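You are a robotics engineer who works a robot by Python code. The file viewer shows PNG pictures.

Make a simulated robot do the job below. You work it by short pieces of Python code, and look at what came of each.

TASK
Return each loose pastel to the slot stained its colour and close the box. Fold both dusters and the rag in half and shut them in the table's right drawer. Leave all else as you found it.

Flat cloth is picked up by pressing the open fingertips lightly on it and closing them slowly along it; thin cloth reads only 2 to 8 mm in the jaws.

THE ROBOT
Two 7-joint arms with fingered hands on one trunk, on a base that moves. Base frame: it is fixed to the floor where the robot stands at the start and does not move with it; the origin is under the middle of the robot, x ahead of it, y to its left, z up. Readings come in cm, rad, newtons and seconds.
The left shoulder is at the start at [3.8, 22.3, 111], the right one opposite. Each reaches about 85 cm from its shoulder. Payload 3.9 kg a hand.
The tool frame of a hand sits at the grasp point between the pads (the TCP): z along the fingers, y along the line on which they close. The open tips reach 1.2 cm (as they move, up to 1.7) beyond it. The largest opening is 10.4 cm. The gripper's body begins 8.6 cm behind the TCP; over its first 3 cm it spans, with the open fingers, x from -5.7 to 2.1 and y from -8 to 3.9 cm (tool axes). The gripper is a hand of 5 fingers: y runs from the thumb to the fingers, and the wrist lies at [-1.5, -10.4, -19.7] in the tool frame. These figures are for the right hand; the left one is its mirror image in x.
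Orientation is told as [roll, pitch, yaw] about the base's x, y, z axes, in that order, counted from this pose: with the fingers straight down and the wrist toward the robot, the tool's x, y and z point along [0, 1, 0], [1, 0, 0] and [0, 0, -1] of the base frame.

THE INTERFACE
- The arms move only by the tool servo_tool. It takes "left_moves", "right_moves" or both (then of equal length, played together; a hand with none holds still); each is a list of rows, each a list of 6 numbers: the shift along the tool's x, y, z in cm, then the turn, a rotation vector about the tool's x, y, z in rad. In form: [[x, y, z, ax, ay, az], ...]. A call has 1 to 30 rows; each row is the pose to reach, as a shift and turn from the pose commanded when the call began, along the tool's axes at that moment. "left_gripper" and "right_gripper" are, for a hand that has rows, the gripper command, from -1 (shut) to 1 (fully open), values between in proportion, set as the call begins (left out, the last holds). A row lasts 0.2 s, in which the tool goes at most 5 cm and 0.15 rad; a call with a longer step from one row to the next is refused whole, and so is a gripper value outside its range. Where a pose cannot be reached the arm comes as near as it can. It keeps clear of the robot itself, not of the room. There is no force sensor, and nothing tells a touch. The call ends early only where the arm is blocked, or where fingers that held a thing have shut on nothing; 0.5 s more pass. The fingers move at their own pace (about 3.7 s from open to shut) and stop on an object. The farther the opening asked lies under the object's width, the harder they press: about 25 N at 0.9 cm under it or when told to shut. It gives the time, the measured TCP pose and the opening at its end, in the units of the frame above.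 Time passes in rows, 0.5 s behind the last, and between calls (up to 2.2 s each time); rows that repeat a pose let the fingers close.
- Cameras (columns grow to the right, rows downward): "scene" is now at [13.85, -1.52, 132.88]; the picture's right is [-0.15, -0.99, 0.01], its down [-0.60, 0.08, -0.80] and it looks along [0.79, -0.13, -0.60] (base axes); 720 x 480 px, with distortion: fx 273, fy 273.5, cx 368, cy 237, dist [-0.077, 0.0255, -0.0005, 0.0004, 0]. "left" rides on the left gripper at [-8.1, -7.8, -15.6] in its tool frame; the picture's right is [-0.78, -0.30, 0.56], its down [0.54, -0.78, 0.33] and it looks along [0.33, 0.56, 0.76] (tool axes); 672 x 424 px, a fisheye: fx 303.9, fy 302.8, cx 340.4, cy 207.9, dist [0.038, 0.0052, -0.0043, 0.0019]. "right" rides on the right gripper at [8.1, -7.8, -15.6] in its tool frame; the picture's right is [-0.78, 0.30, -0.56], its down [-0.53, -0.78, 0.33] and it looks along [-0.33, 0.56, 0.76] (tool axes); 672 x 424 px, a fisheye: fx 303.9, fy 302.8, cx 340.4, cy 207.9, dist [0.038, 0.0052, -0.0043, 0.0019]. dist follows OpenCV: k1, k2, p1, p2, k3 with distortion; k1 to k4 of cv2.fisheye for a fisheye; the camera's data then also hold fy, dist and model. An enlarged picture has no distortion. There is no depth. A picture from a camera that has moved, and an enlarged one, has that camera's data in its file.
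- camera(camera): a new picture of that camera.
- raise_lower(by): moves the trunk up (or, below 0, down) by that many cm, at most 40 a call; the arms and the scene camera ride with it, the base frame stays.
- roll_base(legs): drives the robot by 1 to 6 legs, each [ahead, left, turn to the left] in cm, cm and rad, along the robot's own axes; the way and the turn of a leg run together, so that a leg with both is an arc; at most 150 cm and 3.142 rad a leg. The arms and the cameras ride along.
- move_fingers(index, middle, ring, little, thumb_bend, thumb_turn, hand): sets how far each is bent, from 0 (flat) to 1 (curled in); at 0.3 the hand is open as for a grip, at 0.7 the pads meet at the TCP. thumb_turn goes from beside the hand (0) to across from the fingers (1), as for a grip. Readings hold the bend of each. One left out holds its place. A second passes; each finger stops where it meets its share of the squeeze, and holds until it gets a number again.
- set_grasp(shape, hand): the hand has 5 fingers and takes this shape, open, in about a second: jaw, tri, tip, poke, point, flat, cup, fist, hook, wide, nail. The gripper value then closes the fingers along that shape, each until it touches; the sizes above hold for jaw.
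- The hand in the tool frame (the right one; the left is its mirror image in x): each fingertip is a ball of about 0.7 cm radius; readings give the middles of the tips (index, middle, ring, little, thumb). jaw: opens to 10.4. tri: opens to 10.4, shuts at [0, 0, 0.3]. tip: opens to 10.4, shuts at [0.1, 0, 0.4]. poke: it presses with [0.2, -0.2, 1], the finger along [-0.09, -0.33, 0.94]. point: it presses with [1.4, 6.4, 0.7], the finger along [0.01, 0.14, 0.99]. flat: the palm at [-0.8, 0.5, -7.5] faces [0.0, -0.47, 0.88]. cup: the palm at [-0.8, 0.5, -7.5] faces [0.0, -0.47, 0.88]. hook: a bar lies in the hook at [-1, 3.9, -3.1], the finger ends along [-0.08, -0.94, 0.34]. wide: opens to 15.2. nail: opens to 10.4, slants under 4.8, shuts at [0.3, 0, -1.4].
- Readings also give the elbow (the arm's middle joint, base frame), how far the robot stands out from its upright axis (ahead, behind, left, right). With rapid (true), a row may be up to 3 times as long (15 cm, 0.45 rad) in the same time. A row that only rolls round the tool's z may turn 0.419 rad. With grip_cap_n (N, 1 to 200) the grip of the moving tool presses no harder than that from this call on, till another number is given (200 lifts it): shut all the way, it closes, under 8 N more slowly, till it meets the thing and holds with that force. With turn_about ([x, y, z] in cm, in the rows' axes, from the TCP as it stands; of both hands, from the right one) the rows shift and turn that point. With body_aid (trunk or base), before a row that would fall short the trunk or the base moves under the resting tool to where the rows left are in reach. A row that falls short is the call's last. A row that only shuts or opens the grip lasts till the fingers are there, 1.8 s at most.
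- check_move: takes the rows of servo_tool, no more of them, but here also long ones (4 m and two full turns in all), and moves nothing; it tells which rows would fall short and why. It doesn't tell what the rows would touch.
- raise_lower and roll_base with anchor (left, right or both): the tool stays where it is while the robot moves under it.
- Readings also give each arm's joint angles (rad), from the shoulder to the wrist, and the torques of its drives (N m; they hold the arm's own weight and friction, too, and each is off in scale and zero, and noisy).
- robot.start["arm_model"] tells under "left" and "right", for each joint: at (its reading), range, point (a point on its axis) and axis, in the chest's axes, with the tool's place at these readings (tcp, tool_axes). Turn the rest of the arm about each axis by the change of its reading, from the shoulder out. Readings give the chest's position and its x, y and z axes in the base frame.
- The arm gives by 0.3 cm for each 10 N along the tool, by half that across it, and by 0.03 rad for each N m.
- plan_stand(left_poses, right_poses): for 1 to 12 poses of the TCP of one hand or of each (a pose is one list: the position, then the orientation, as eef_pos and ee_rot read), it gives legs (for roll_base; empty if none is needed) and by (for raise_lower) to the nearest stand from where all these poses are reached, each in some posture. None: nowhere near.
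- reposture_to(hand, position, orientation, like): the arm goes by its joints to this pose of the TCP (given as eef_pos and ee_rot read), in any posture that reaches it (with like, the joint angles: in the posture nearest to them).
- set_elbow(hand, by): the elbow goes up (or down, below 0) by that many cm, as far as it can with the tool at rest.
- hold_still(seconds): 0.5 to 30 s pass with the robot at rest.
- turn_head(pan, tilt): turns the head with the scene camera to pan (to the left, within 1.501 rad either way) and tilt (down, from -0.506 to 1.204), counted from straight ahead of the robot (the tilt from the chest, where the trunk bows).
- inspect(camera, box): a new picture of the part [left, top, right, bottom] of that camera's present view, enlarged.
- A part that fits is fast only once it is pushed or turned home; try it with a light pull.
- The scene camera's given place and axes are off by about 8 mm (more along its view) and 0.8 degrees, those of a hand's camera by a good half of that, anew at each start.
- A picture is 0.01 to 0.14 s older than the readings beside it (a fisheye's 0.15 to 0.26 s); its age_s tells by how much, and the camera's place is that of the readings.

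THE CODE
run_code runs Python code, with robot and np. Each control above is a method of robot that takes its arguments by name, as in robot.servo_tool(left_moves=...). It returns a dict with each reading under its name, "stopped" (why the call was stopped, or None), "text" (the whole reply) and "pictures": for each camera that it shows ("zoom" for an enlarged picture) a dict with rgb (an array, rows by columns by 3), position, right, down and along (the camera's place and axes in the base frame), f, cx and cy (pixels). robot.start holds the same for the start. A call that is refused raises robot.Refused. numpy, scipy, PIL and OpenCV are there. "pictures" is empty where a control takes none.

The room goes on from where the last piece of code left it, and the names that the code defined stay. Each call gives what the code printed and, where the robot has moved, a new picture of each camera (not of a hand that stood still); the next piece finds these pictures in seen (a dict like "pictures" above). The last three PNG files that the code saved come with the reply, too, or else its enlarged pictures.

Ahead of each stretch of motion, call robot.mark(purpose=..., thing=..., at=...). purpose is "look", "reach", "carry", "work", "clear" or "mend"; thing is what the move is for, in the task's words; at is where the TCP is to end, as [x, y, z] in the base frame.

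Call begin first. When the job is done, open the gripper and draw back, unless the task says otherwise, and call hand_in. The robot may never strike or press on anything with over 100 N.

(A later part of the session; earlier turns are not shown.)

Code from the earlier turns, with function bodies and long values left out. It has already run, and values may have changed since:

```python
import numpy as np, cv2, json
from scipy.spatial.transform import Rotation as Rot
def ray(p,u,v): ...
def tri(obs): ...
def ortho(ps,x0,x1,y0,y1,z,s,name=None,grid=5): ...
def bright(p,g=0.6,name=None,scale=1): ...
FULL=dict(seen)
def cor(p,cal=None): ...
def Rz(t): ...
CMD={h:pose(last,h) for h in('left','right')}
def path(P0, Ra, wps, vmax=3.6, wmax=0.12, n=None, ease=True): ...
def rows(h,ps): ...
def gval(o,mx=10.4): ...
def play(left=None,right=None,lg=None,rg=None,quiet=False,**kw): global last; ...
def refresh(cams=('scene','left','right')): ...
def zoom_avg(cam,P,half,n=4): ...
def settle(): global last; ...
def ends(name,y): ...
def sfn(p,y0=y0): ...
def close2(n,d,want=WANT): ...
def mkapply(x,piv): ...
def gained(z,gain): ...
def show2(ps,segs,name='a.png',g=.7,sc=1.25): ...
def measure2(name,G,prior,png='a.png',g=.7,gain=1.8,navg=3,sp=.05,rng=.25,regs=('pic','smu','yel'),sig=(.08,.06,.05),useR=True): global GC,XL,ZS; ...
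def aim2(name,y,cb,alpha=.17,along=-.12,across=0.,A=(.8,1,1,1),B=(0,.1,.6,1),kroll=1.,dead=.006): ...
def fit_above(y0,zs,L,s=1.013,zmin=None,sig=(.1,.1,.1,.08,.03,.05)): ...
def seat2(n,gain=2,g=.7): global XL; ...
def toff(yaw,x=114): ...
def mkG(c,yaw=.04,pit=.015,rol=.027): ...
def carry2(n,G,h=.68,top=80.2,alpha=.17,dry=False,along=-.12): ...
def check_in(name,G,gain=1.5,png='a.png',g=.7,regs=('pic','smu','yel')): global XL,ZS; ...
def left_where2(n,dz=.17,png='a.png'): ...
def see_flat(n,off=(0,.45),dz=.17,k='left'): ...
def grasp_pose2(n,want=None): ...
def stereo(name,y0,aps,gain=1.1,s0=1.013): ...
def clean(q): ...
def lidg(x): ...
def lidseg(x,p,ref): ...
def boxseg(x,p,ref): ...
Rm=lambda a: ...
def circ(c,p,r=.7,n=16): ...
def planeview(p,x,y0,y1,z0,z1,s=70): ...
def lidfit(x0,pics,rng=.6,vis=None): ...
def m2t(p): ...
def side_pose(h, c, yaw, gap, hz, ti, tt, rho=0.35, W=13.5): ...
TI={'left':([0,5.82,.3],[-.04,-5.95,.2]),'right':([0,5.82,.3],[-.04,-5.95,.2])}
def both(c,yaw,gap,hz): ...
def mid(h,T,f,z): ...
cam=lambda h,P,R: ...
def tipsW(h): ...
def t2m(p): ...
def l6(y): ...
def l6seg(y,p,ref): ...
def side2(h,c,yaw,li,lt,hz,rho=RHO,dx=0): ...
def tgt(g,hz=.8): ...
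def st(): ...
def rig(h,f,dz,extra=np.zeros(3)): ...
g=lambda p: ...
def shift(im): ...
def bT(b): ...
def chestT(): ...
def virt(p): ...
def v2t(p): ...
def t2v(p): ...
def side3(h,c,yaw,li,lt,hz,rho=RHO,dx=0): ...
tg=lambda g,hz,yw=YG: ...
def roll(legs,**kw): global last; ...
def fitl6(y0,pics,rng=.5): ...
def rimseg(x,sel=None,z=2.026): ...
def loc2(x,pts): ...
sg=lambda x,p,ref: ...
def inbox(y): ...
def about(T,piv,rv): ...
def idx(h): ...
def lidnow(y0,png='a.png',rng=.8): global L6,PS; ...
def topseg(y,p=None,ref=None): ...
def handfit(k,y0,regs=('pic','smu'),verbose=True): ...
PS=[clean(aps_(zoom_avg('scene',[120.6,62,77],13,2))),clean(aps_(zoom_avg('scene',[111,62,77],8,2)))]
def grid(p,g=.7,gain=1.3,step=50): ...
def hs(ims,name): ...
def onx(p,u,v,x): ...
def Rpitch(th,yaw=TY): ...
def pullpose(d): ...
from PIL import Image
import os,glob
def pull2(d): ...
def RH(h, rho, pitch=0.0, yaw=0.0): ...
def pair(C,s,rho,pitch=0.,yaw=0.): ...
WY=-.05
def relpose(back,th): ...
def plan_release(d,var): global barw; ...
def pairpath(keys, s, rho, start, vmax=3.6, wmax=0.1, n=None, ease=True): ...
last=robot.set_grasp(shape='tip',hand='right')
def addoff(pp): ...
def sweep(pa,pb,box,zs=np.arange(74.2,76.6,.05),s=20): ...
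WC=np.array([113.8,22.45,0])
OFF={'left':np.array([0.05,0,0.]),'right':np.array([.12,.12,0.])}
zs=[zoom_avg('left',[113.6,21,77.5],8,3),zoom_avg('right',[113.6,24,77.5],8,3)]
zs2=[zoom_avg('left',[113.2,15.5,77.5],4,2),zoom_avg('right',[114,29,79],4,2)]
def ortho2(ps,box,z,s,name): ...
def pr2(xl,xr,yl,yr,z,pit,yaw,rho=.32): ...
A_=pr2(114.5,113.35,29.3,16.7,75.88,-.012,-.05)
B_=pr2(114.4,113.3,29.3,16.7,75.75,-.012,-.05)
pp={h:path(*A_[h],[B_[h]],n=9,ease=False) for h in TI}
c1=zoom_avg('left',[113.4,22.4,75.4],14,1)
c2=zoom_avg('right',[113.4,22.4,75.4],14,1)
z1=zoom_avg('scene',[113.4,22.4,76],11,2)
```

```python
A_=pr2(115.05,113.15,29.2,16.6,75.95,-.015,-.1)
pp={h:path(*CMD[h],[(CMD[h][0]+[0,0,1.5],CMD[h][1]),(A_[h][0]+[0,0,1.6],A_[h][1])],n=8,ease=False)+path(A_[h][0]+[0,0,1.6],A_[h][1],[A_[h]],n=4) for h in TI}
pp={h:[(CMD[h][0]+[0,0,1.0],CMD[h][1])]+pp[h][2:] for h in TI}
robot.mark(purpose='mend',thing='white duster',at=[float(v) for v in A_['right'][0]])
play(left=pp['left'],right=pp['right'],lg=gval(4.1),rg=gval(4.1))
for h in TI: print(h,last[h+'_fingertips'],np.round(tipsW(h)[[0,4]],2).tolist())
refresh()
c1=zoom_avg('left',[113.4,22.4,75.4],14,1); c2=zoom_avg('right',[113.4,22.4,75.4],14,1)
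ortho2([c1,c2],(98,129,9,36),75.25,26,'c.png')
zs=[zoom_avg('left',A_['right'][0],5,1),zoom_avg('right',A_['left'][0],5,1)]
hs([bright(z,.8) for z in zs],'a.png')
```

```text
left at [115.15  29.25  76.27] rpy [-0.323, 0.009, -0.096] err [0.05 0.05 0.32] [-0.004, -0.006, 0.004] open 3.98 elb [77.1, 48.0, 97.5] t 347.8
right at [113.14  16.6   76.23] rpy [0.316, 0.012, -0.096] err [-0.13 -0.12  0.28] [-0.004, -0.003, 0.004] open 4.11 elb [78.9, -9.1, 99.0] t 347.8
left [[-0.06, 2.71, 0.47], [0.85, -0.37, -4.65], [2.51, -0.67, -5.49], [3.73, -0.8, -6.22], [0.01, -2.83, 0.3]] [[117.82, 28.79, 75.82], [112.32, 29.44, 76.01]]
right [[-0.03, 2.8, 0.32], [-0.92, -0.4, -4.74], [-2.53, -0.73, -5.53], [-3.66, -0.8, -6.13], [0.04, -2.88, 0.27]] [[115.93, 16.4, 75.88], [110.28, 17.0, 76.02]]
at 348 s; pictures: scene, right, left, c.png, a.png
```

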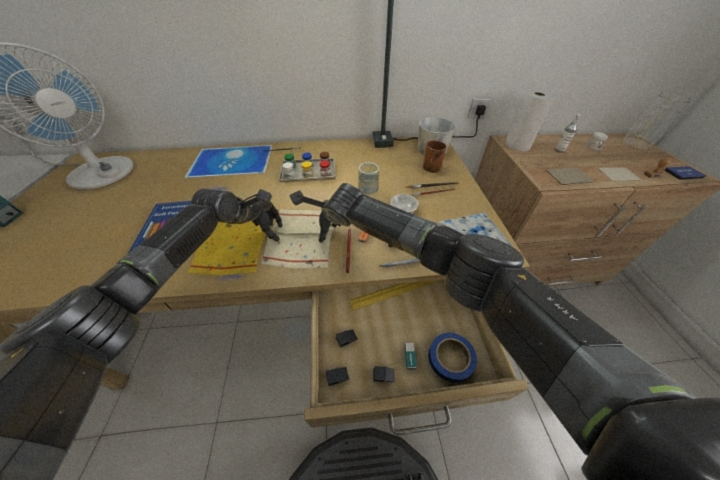

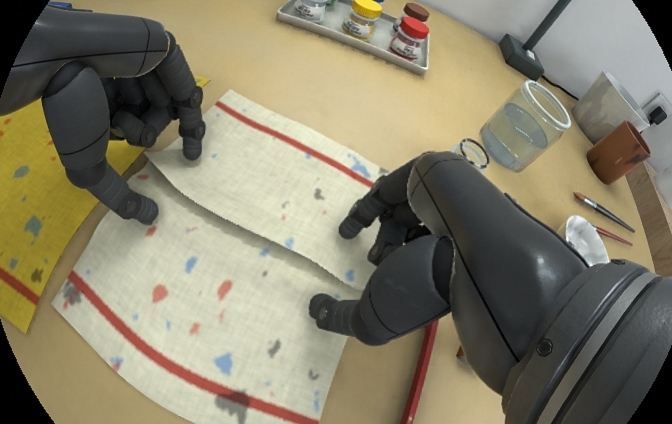

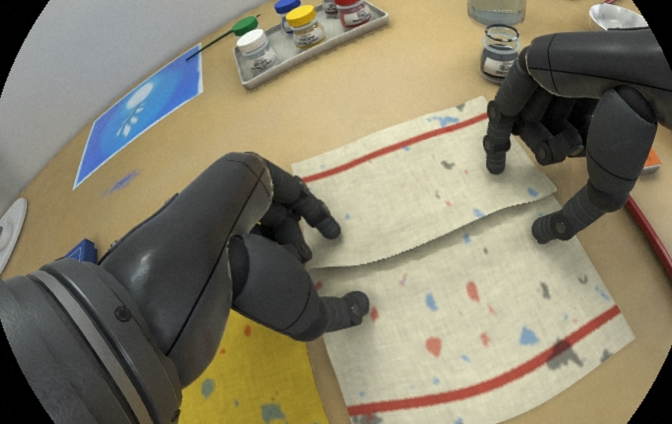

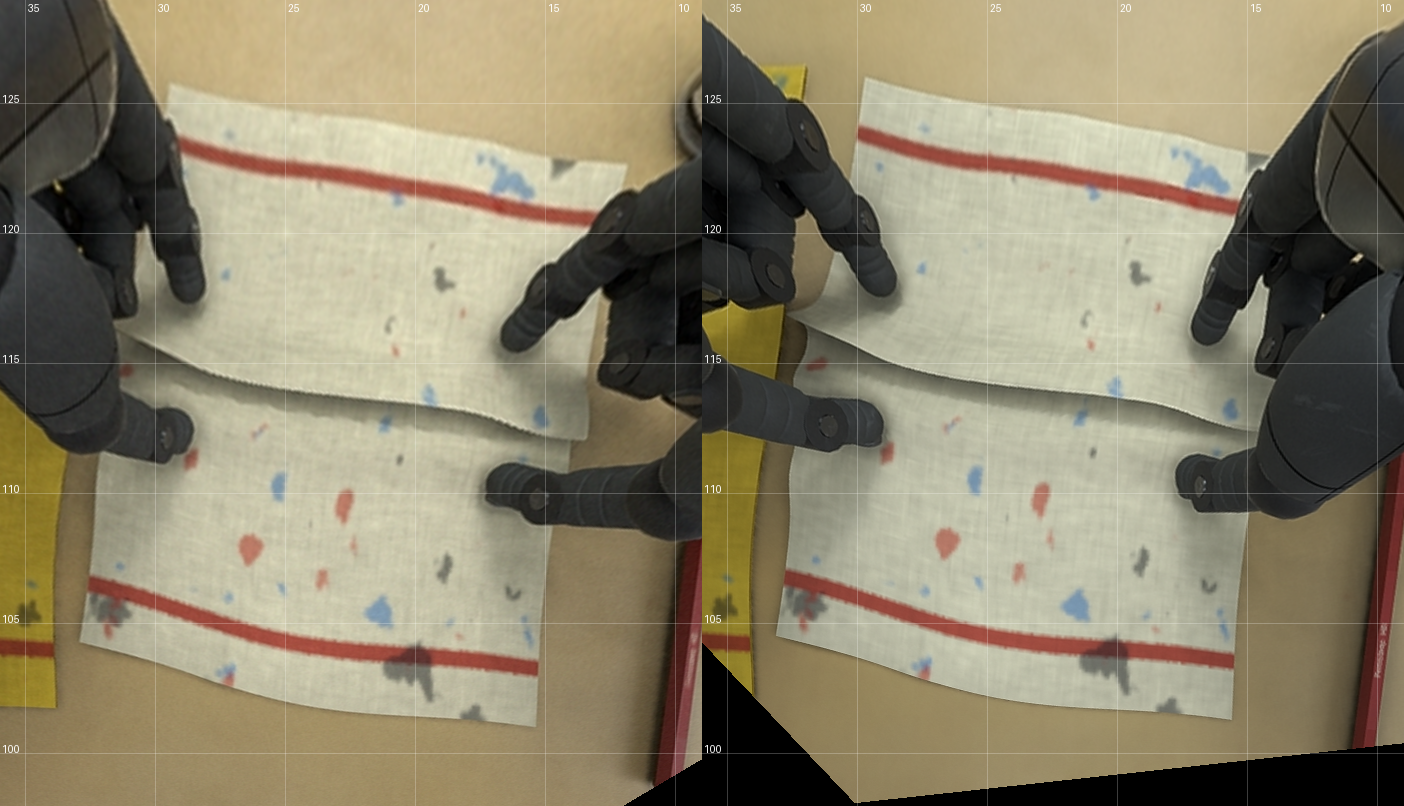

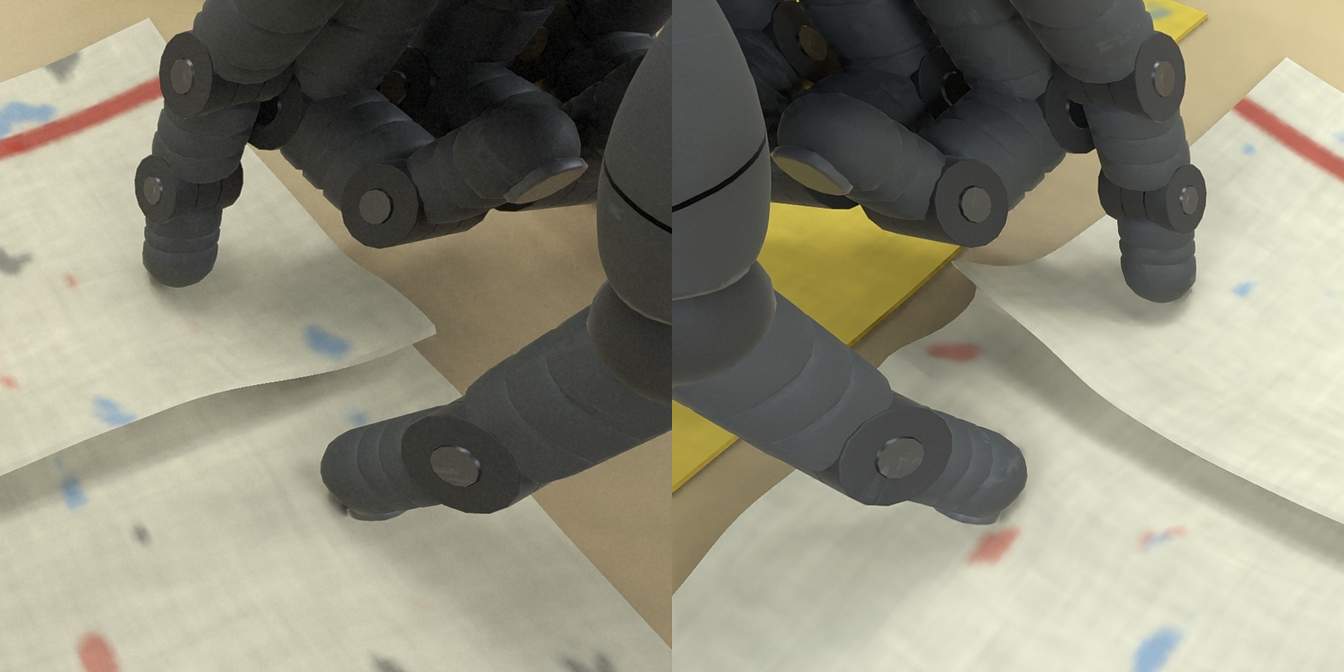

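```python
A2={h:(A_[h][0]+[0,0,.08],A_[h][1]) for h in TI}
play(left=[A2['left']]*2,right=[A2['right']]*2,lg=-1,rg=-1,grip_cap_n=7)
for h in TI: print(h,last[h+'_fingertips'],np.round(tipsW(h)[[0,4]],2).tolist())
refresh()
zs=[zoom_avg('left',A_['right'][0],4,1),zoom_avg('right',A_['left'][0],4,1)]
hs([bright(z,.8) for z in zs],'a.png')
z1=zoom_avg('scene',[113.4,22.4,76],10,2)
Image.fromarray(bright(z1,.7,scale=2)).save('b.png')
```

```text
left at [115.07  29.15  76.32] rpy [-0.325, 0.016, -0.098] err [-0.03 -0.05  0.29] [-0.005, 0.001, 0.002] open 0.0 elb [77.2, 48.0, 97.5] t 350.8
right at [113.12  16.59  76.23] rpy [0.314, 0.017, -0.098] err [-0.15 -0.13  0.2 ] [-0.006, 0.003, 0.002] open 0.0 elb [78.9, -9.0, 99.1] t 350.8
left [[-0.14, 0.71, 0.49], [0.91, -0.36, -5.49], [2.45, -0.66, -6.24], [3.68, -0.85, -6.77], [-0.07, -0.8, 0.37]] [[115.74, 28.79, 75.89], [114.25, 29.05, 76.0]]
right [[0.2, 0.2, 0.21], [-0.92, -0.37, -5.63], [-2.4, -0.61, -6.39], [-3.65, -0.84, -6.9], [0.04, -1.09, 0.39]] [[113.34, 16.82, 76.09], [112.04, 16.85, 75.89]]
at 351 s; pictures: scene, right, left, a.png, b.png
```

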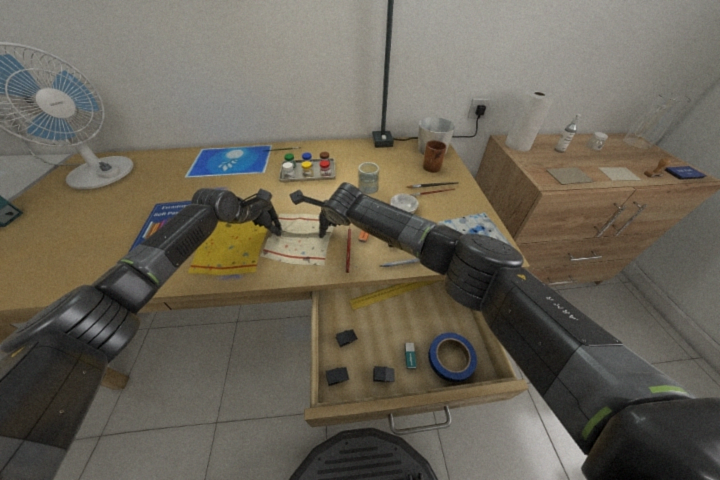

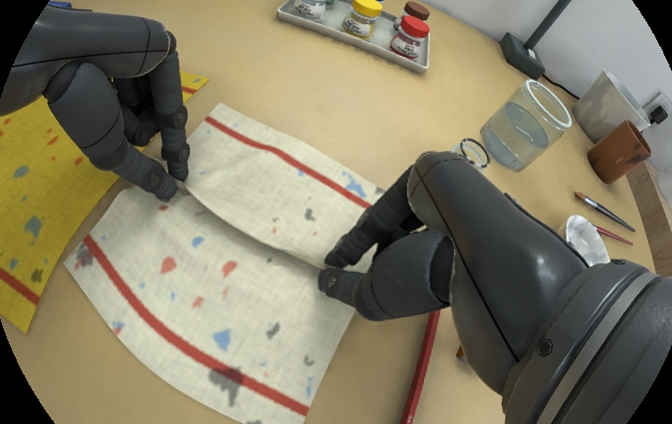

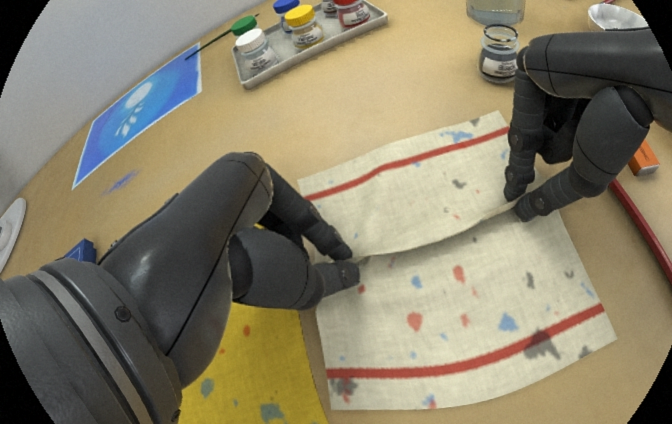

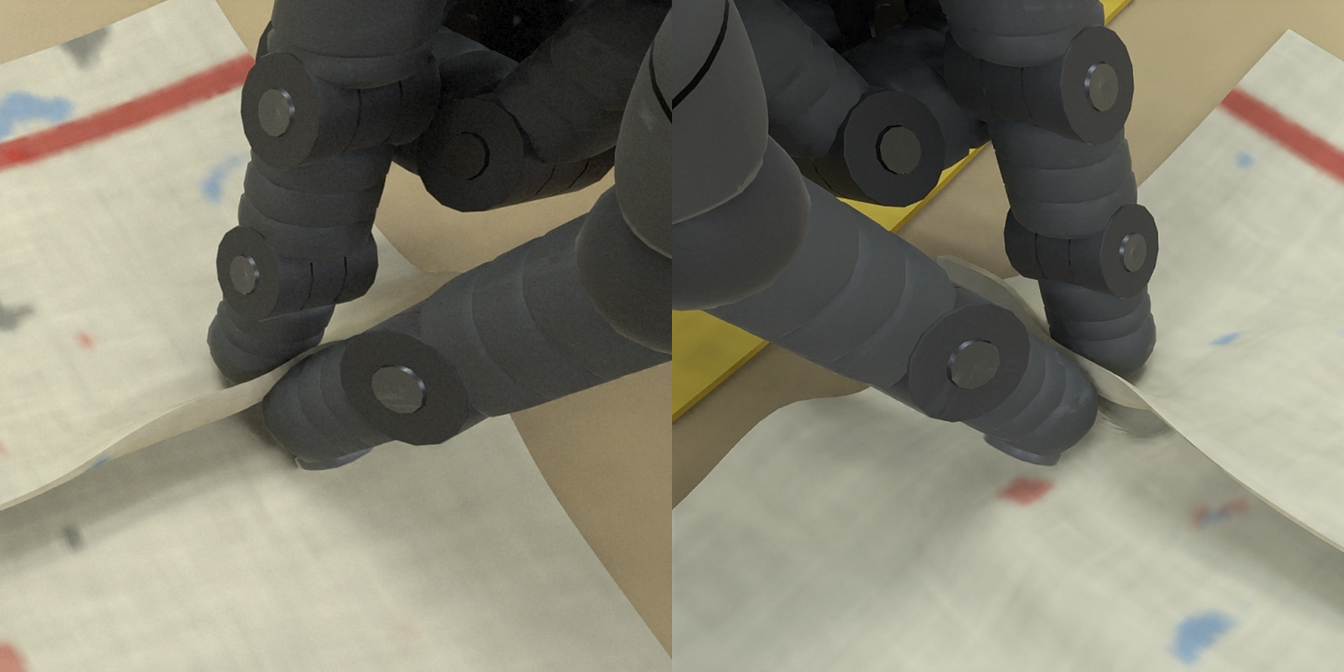

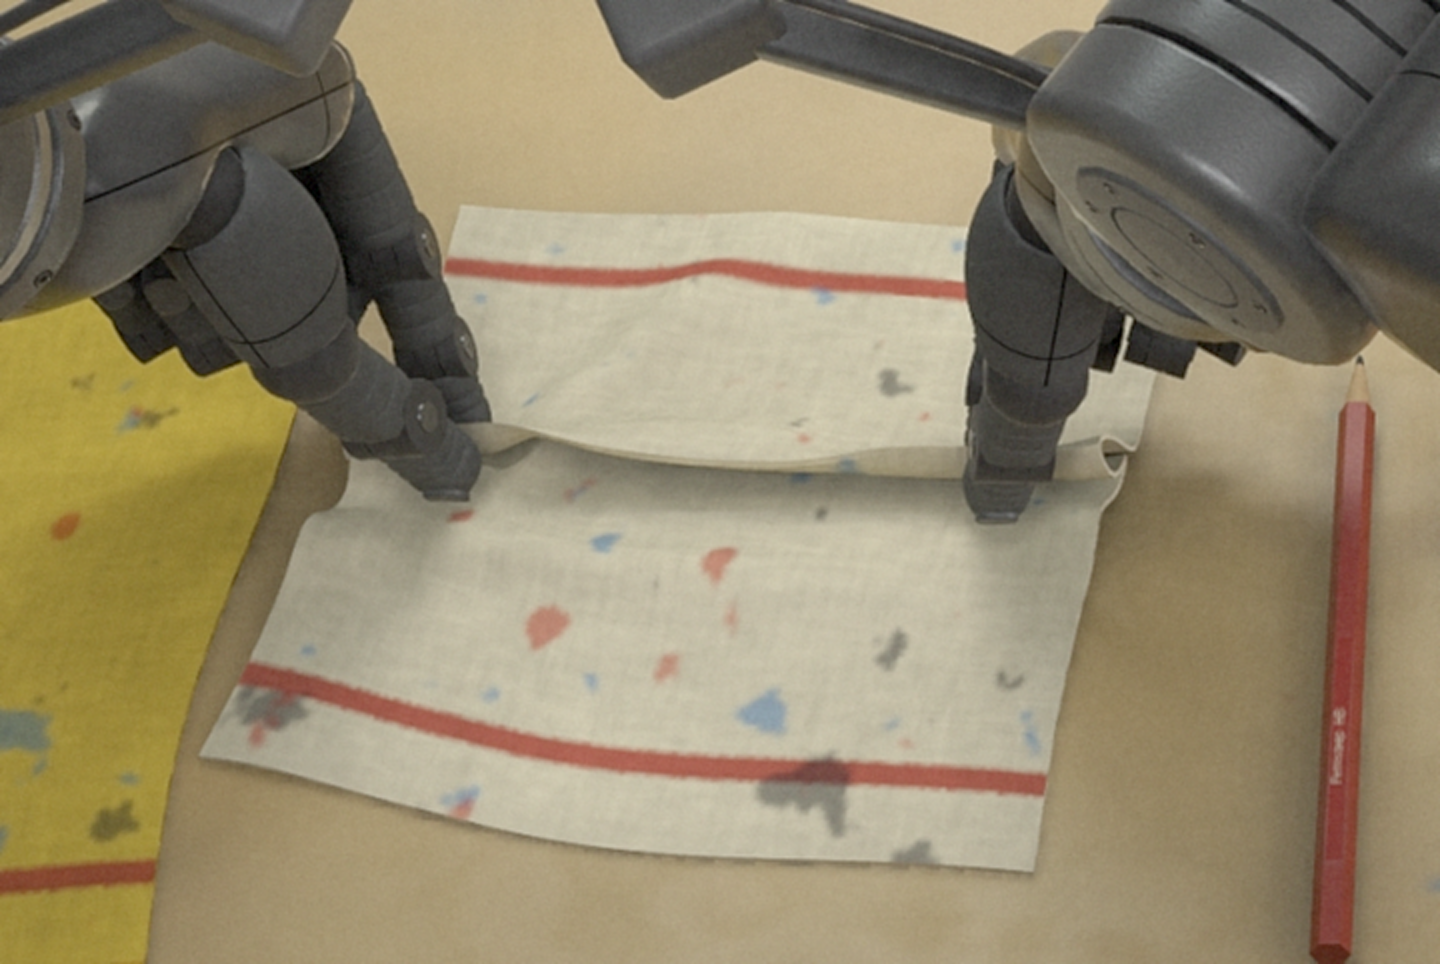

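```python
c1=zoom_avg('left',[113.4,22.4,75.4],14,1); c2=zoom_avg('right',[113.4,22.4,75.4],14,1)
ortho2([c1,c2],(98,129,9,36),75.25,26,'c.png')
```

```text
at 351 s; pictures: c.png
```

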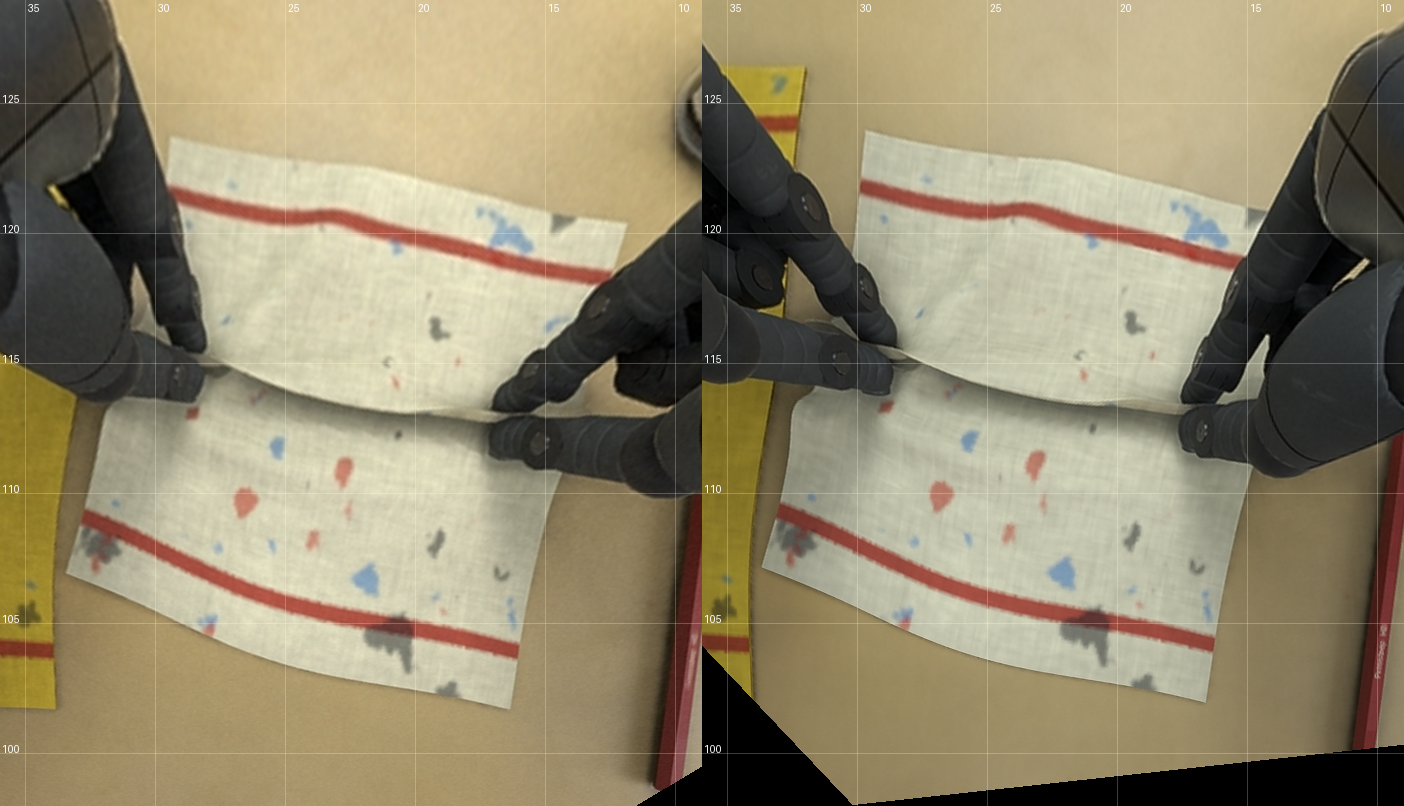

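```python
def mk(p,y): return Rz(y)@Rot.from_rotvec([0,-p,0]).as_matrix()
def grab():
    global REL,PS
    L,Rr=CMD['left'][0],CMD['right'][0]; C=(L+Rr)/2; y=np.arctan2(-(L-Rr)[0],(L-Rr)[1]); Q=mk(0,y)
    REL={h:(Q.T@(CMD[h][0]-C),Q.T@CMD[h][1]) for h in TI}; PS=(C,0.,y); print('pair',C,y,np.linalg.norm(L-Rr))
def ppath(keys,vmax=3.6,wmax=.1,n=None,ease=True,start=None):
    C0,p0,y0=start or PS
    ps=path(np.array(C0,float),mk(p0,y0),[(np.array(C,float),mk(p,y)) for C,p,y in keys],vmax,wmax,n,ease)
    return {h:[(C+Q@REL[h][0],Q@REL[h][1]) for C,Q in ps] for h in TI}
def pmove(keys,vmax=3.6,wmax=.1,n=None,ease=True,**kw):
    global PS
    pp=ppath(keys,vmax,wmax,n,ease); r=play(left=pp['left'],right=pp['right'],**kw); PS=(np.array(keys[-1][0],float),keys[-1][1],keys[-1][2]); return r
grab()
robot.mark(purpose='work',thing='white duster',at=[105,16.5,92])
pmove([([113.6,22.9,80],0,-.15),([111,22.9,87],0,-.11),([105,22,92],.05,-.05)],vmax=2.0)
for h in TI: print(h,last[h+'_fingertips'])
settle(); refresh()
z1=zoom_avg('scene',[105,22,86],12,2)
Image.fromarray(bright(z1,.7,scale=2)).save('b.png')
zs=[zoom_avg('left',[105,20,85],9,1),zoom_avg('right',[105,24,85],9,1)]
hs([bright(z,.8) for z in zs],'a.png')
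```

```text
pair [114.19  22.96  76.03] -0.14559700408437068 12.61345709946325
left at [105.24  28.21  92.03] rpy [-0.328, -0.028, -0.003] err [-0.08 -0.09  0.03] [-0.006, 0.007, 0.001] open 0.0 elb [73.4, 56.7, 102.5] t 355.0
right at [104.59  15.62  92.03] rpy [0.311, -0.024, -0.007] err [-0.09 -0.08  0.03] [-0.007, 0.011, -0.003] open 0.0 elb [79.4, -18.2, 104.8] t 355.0
left [[-0.14, 0.71, 0.49], [0.91, -0.17, -5.91], [2.55, -0.41, -6.47], [3.71, -0.52, -7.18], [0.01, -0.72, 0.37]]
right [[0.2, 0.27, 0.43], [-0.91, -0.39, -5.33], [-2.43, -0.49, -6.15], [-3.67, -0.69, -6.71], [0.04, -1.09, 0.39]]
at 356 s; pictures: scene, right, left, b.png, a.png
```

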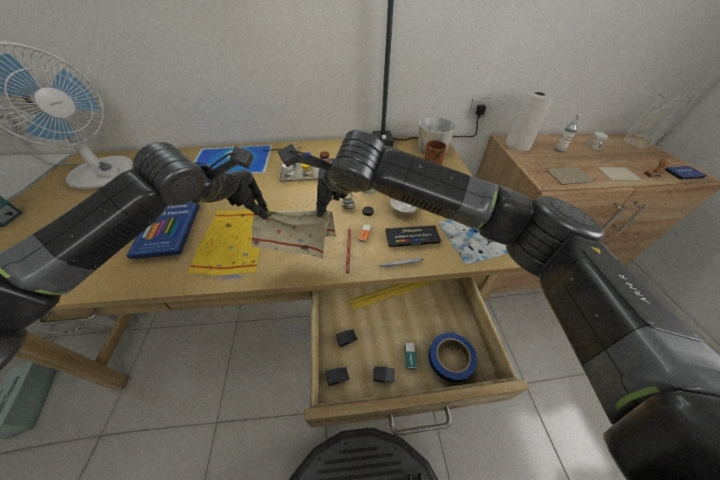

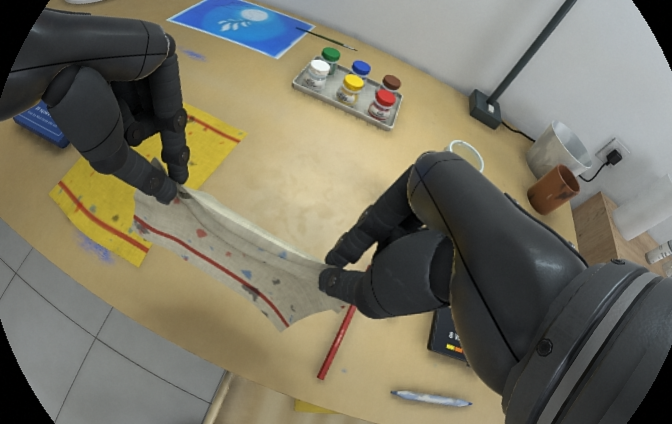

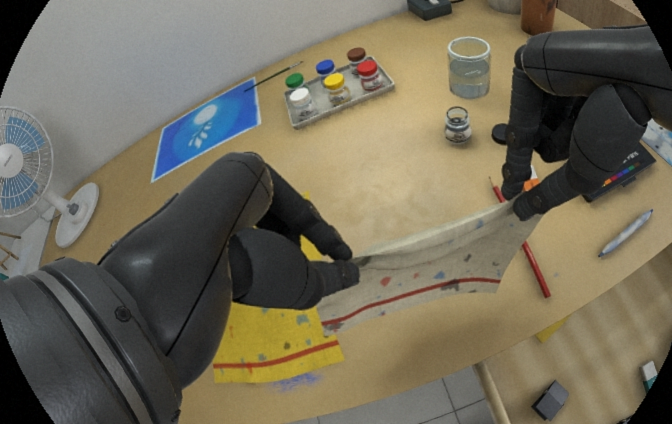

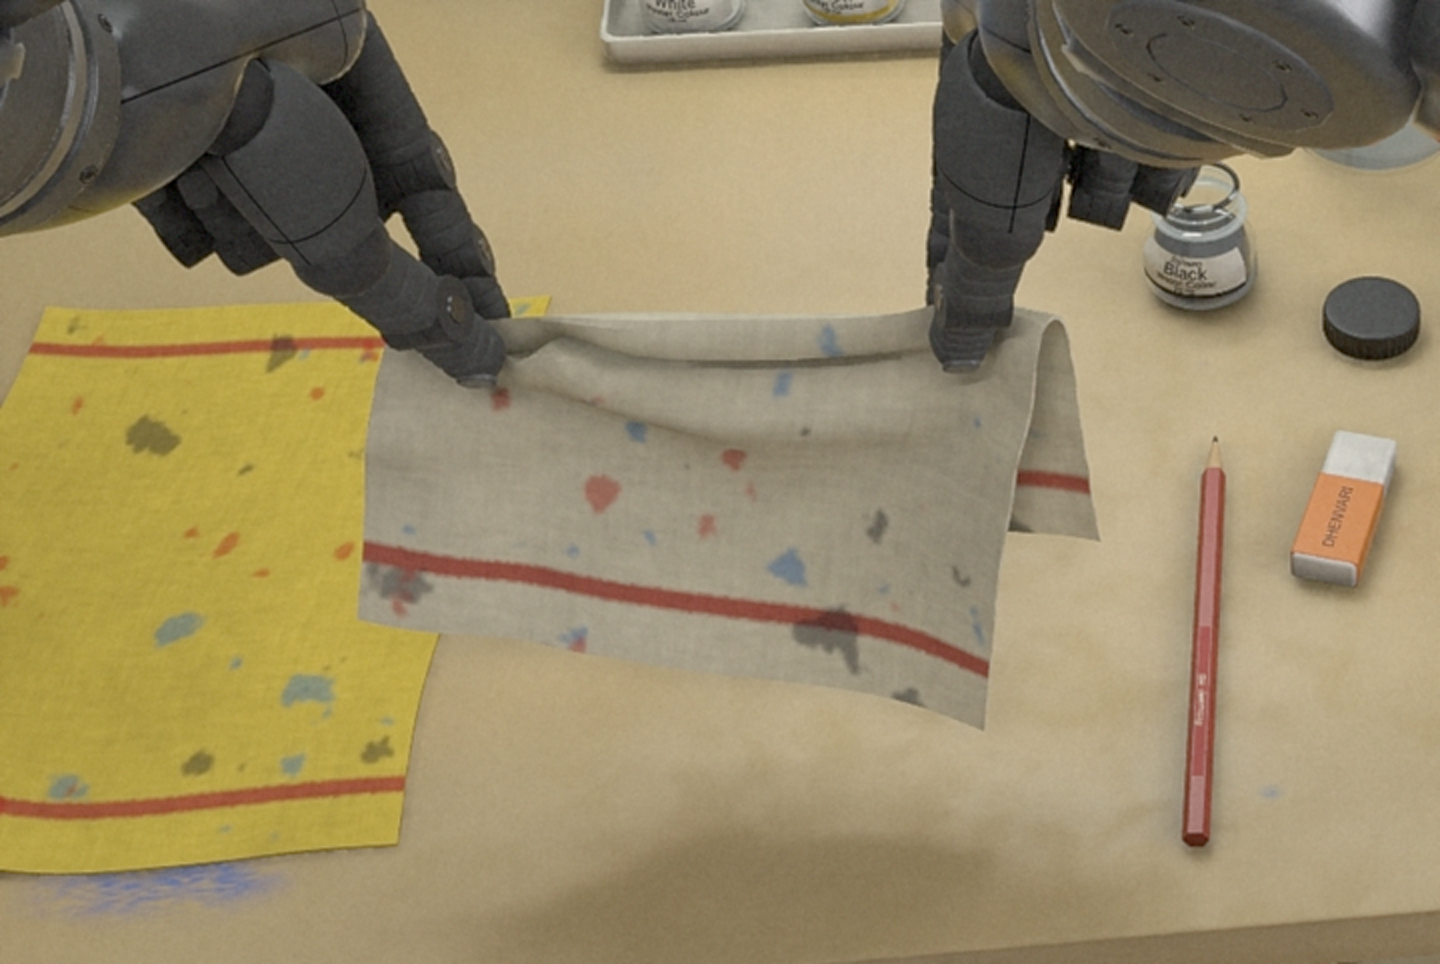

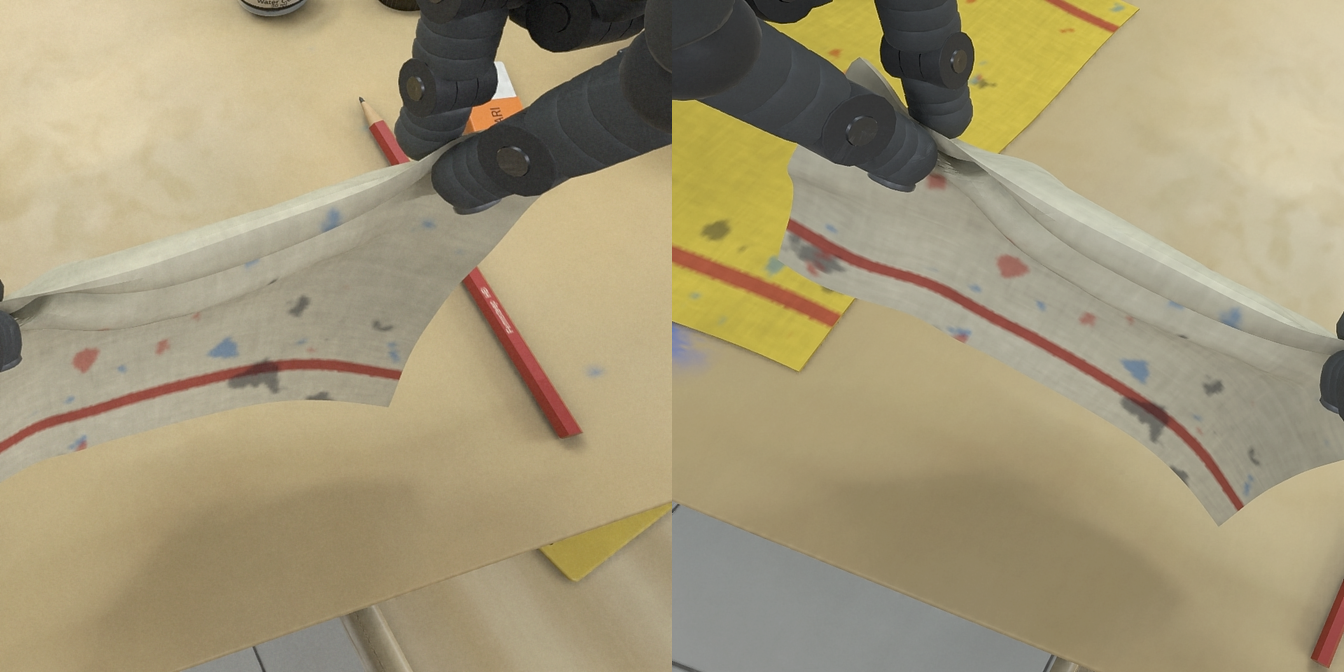

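```python
sc_=cor(z1); zl_,zr2=cor(zs[0]),cor(zs[1])
print('near-right',tri([(sc_,492,364.5),(zl_,389,407),(zr2,547,526)]))
print('near-left',tri([(sc_,179.5,310),(cor(FULL['left']),323,334)]))
print('grey spot L',tri([(sc_,199,290),(zr2,818-672,255)]))
for y in (13.2,13.6): 
    d=ray(sc_,550,270.5); print('far-right',sc_['position']+d*(y-sc_['position'][1])/d[1], onx(sc_,550,270.5,106.5))
print(sc_['position'])
```

```text
near-right (array([101.63,  16.43,  78.06]), [0.23, 0.18, 0.31])
near-left (array([103.44,  32.79,  83.21]), [0.19, 0.19])
grey spot L (array([103.59,  31.42,  84.64]), [0.24, 0.24])
far-right [223.39  13.2  -43.31] [106.5   12.37  80.47]
far-right [ 279.45   13.6  -102.67] [106.5   12.37  80.47]
[ 58.02  12.02 131.8 ]
at 356 s; pictures: none, as the robot has not moved
```

```python
robot.mark(purpose='mend',thing='white duster',at=[113.5,14.9,77.4])
keys=[([103.6,21.2,89.6],.03,-.03),([105.6,21.2,85.5],0,-.02),([109.3,21.2,81],0,-.01),([113.5,21.2,77.4],0,0.)]
pp=ppath(keys,vmax=1.6); print(len(pp['left']),robot.check_move(left_moves=rows('left',pp['left']),right_moves=rows('right',pp['right']))['text'].split('\n')[0])
pmove(keys,vmax=1.6)
settle(); refresh()
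z1=zoom_avg('scene',[109,22,76],12,2)
Image.fromarray(bright(z1,.7,scale=2)).save('b.png')
c1=zoom_avg('left',[108,22,75.4],14,1); c2=zoom_avg('right',[108,22,75.4],14,1)
ortho2([c1,c2],(95,122,9,36),75.25,26,'c.png')
```

```text
17 every row is in reach
left at [113.46  27.47  77.46] rpy [-0.321, 0.017, 0.047] err [-0.04 -0.04  0.06] [-0.001, 0.002, 0.001] open 0.0 elb [76.4, 49.5, 97.7] t 359.9
right at [113.39  14.81  77.44] rpy [0.316, 0.016, 0.042] err [-0.11 -0.08  0.04] [-0.004, 0.001, -0.004] open 0.0 elb [79.1, -11.2, 99.7] t 359.9
at 360 s; pictures: scene, right, left, b.png, c.png
```

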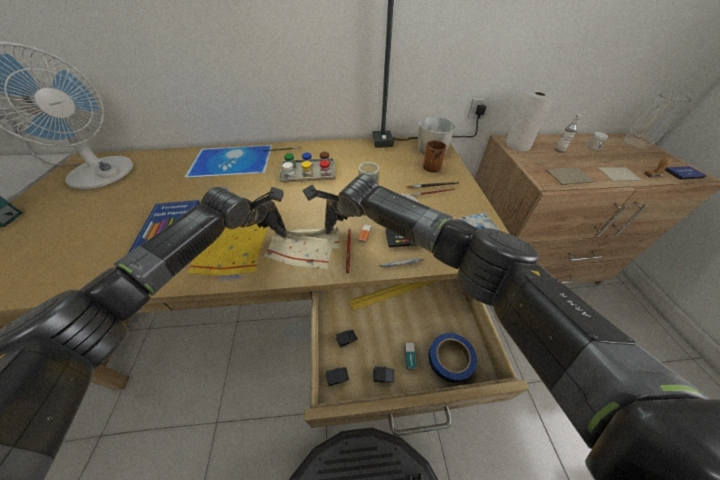

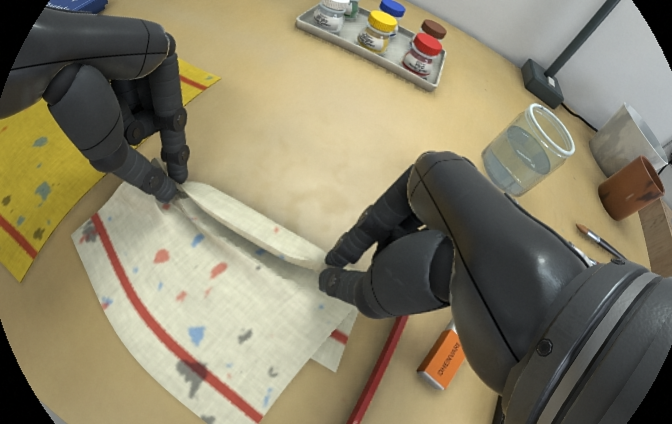

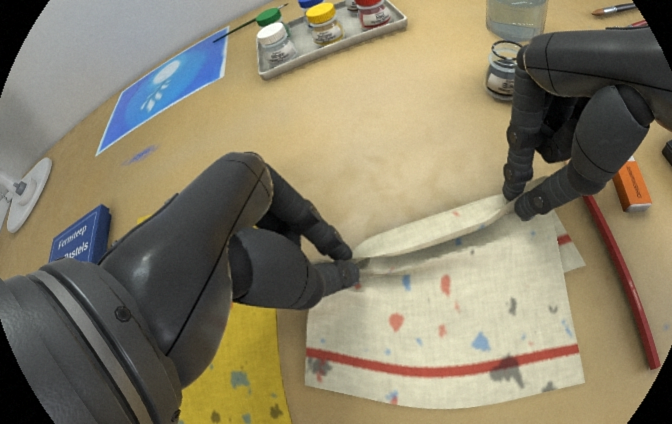

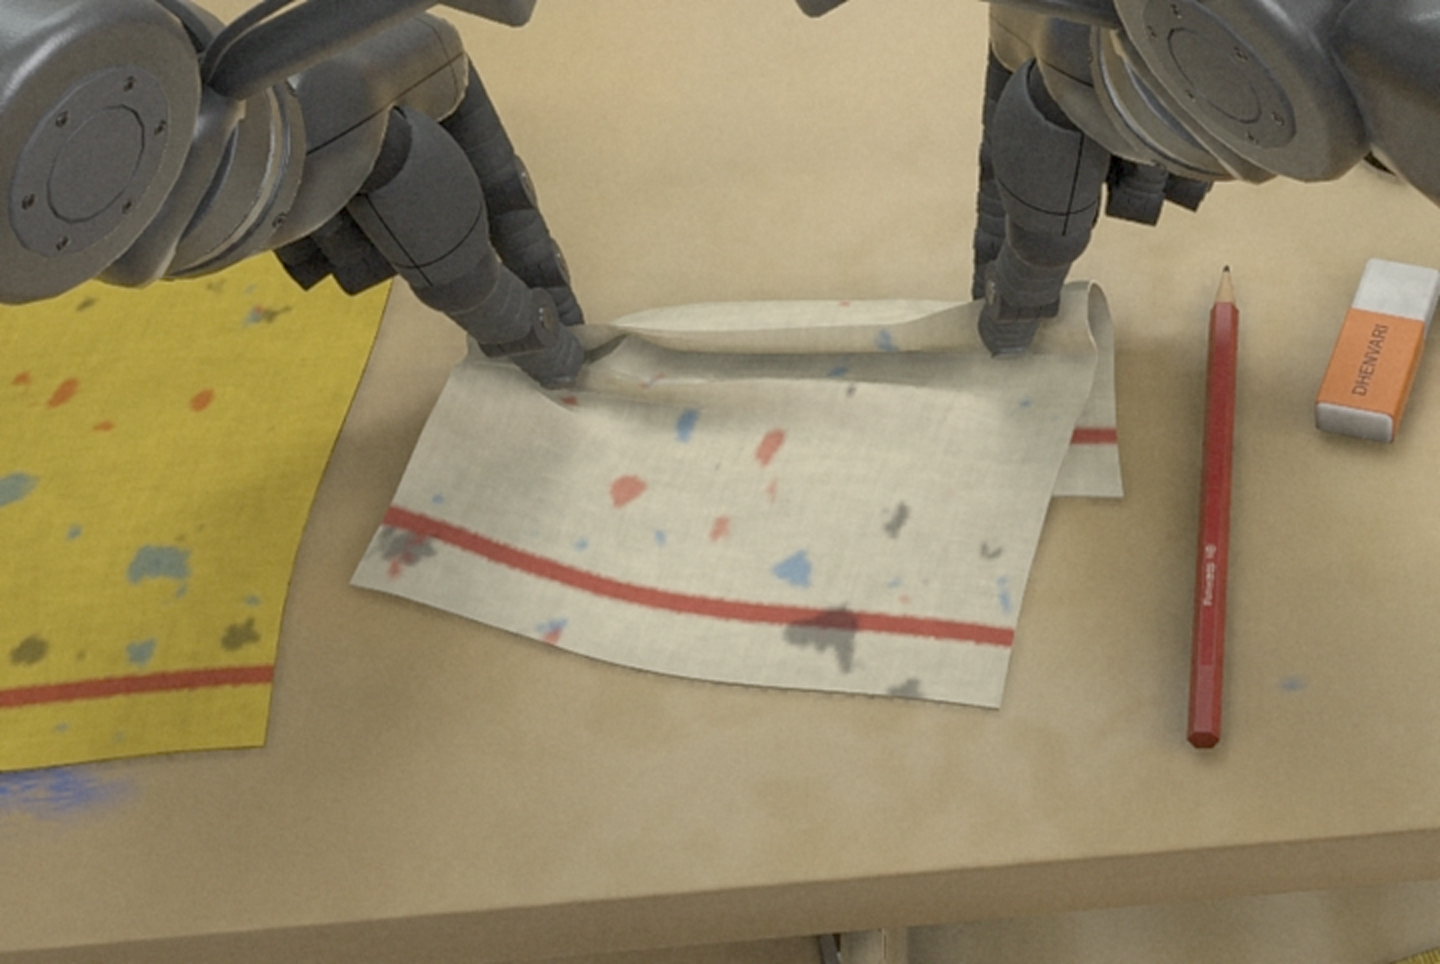

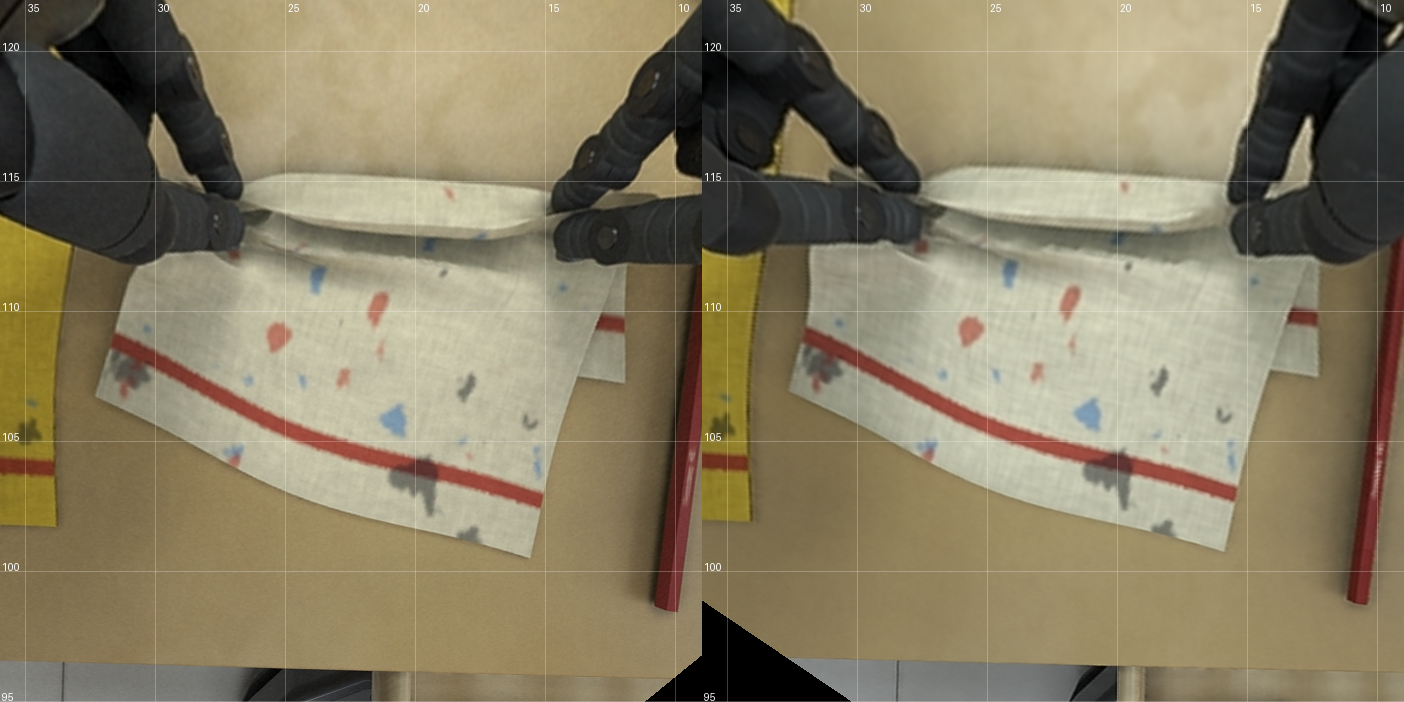

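```python
def hp(h,x,y,z,pit,yaw,rho=.3): return (np.array([x,y,z])+OFF[h],RH(h,rho,pit,yaw))
H_={'left':hp('left',108.45,29.7,79.2,0,-.38),'right':hp('right',103.75,16.9,79.2,0,-.26)}
pp={h:[CMD[h]]*3+path(*CMD[h],[(CMD[h][0]+[-.3,0,2.6],CMD[h][1]),H_[h]],n=8) for h in TI}
print(robot.check_move(left_moves=rows('left',pp['left']),right_moves=rows('right',pp['right']))['text'].split('\n')[0])
robot.mark(purpose='reach',thing='white duster',at=[float(v) for v in H_['right'][0]])
play(left=pp['left'],right=pp['right'],lg=gval(2.7),rg=gval(2.7))
settle(); refresh()
for h in TI: print(h,last[h+'_fingertips'],np.round(tipsW(h)[[0,4]],2).tolist())
z1=zoom_avg('scene',[109,22,76],12,2)
Image.fromarray(bright(z1,.7,scale=2)).save('b.png')
c1=zoom_avg('left',[107,22,75.4],14,1); c2=zoom_avg('right',[107,22,75.4],14,1)
ortho2([c1,c2],(95,122,9,36),75.25,26,'c.png')
```

```text
every row is in reach
left at [108.48  29.67  79.29] rpy [-0.302, 0.004, -0.375] err [-0.02 -0.03  0.09] [-0.0, 0.004, 0.005] open 2.69 elb [74.1, 53.6, 98.5] t 363.7
right at [103.73  16.91  79.28] rpy [0.295, 0.002, -0.258] err [-0.14 -0.11  0.08] [-0.004, 0.003, 0.002] open 2.96 elb [78.2, -14.7, 98.4] t 363.7
left [[-0.09, 2.11, 0.39], [0.92, -0.25, -4.73], [2.5, -0.68, -5.54], [3.61, -0.77, -6.21], [0.07, -2.13, 0.29]] [[110.38, 28.68, 78.95], [106.5, 30.4, 79.01]]
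right [[0.06, 2.12, 0.45], [-0.86, -0.41, -4.7], [-2.45, -0.62, -5.48], [-3.57, -0.87, -6.26], [-0.04, -2.22, 0.26]] [[105.84, 16.49, 78.85], [101.6, 17.45, 79.01]]
at 364 s; pictures: scene, right, left, b.png, c.png
```

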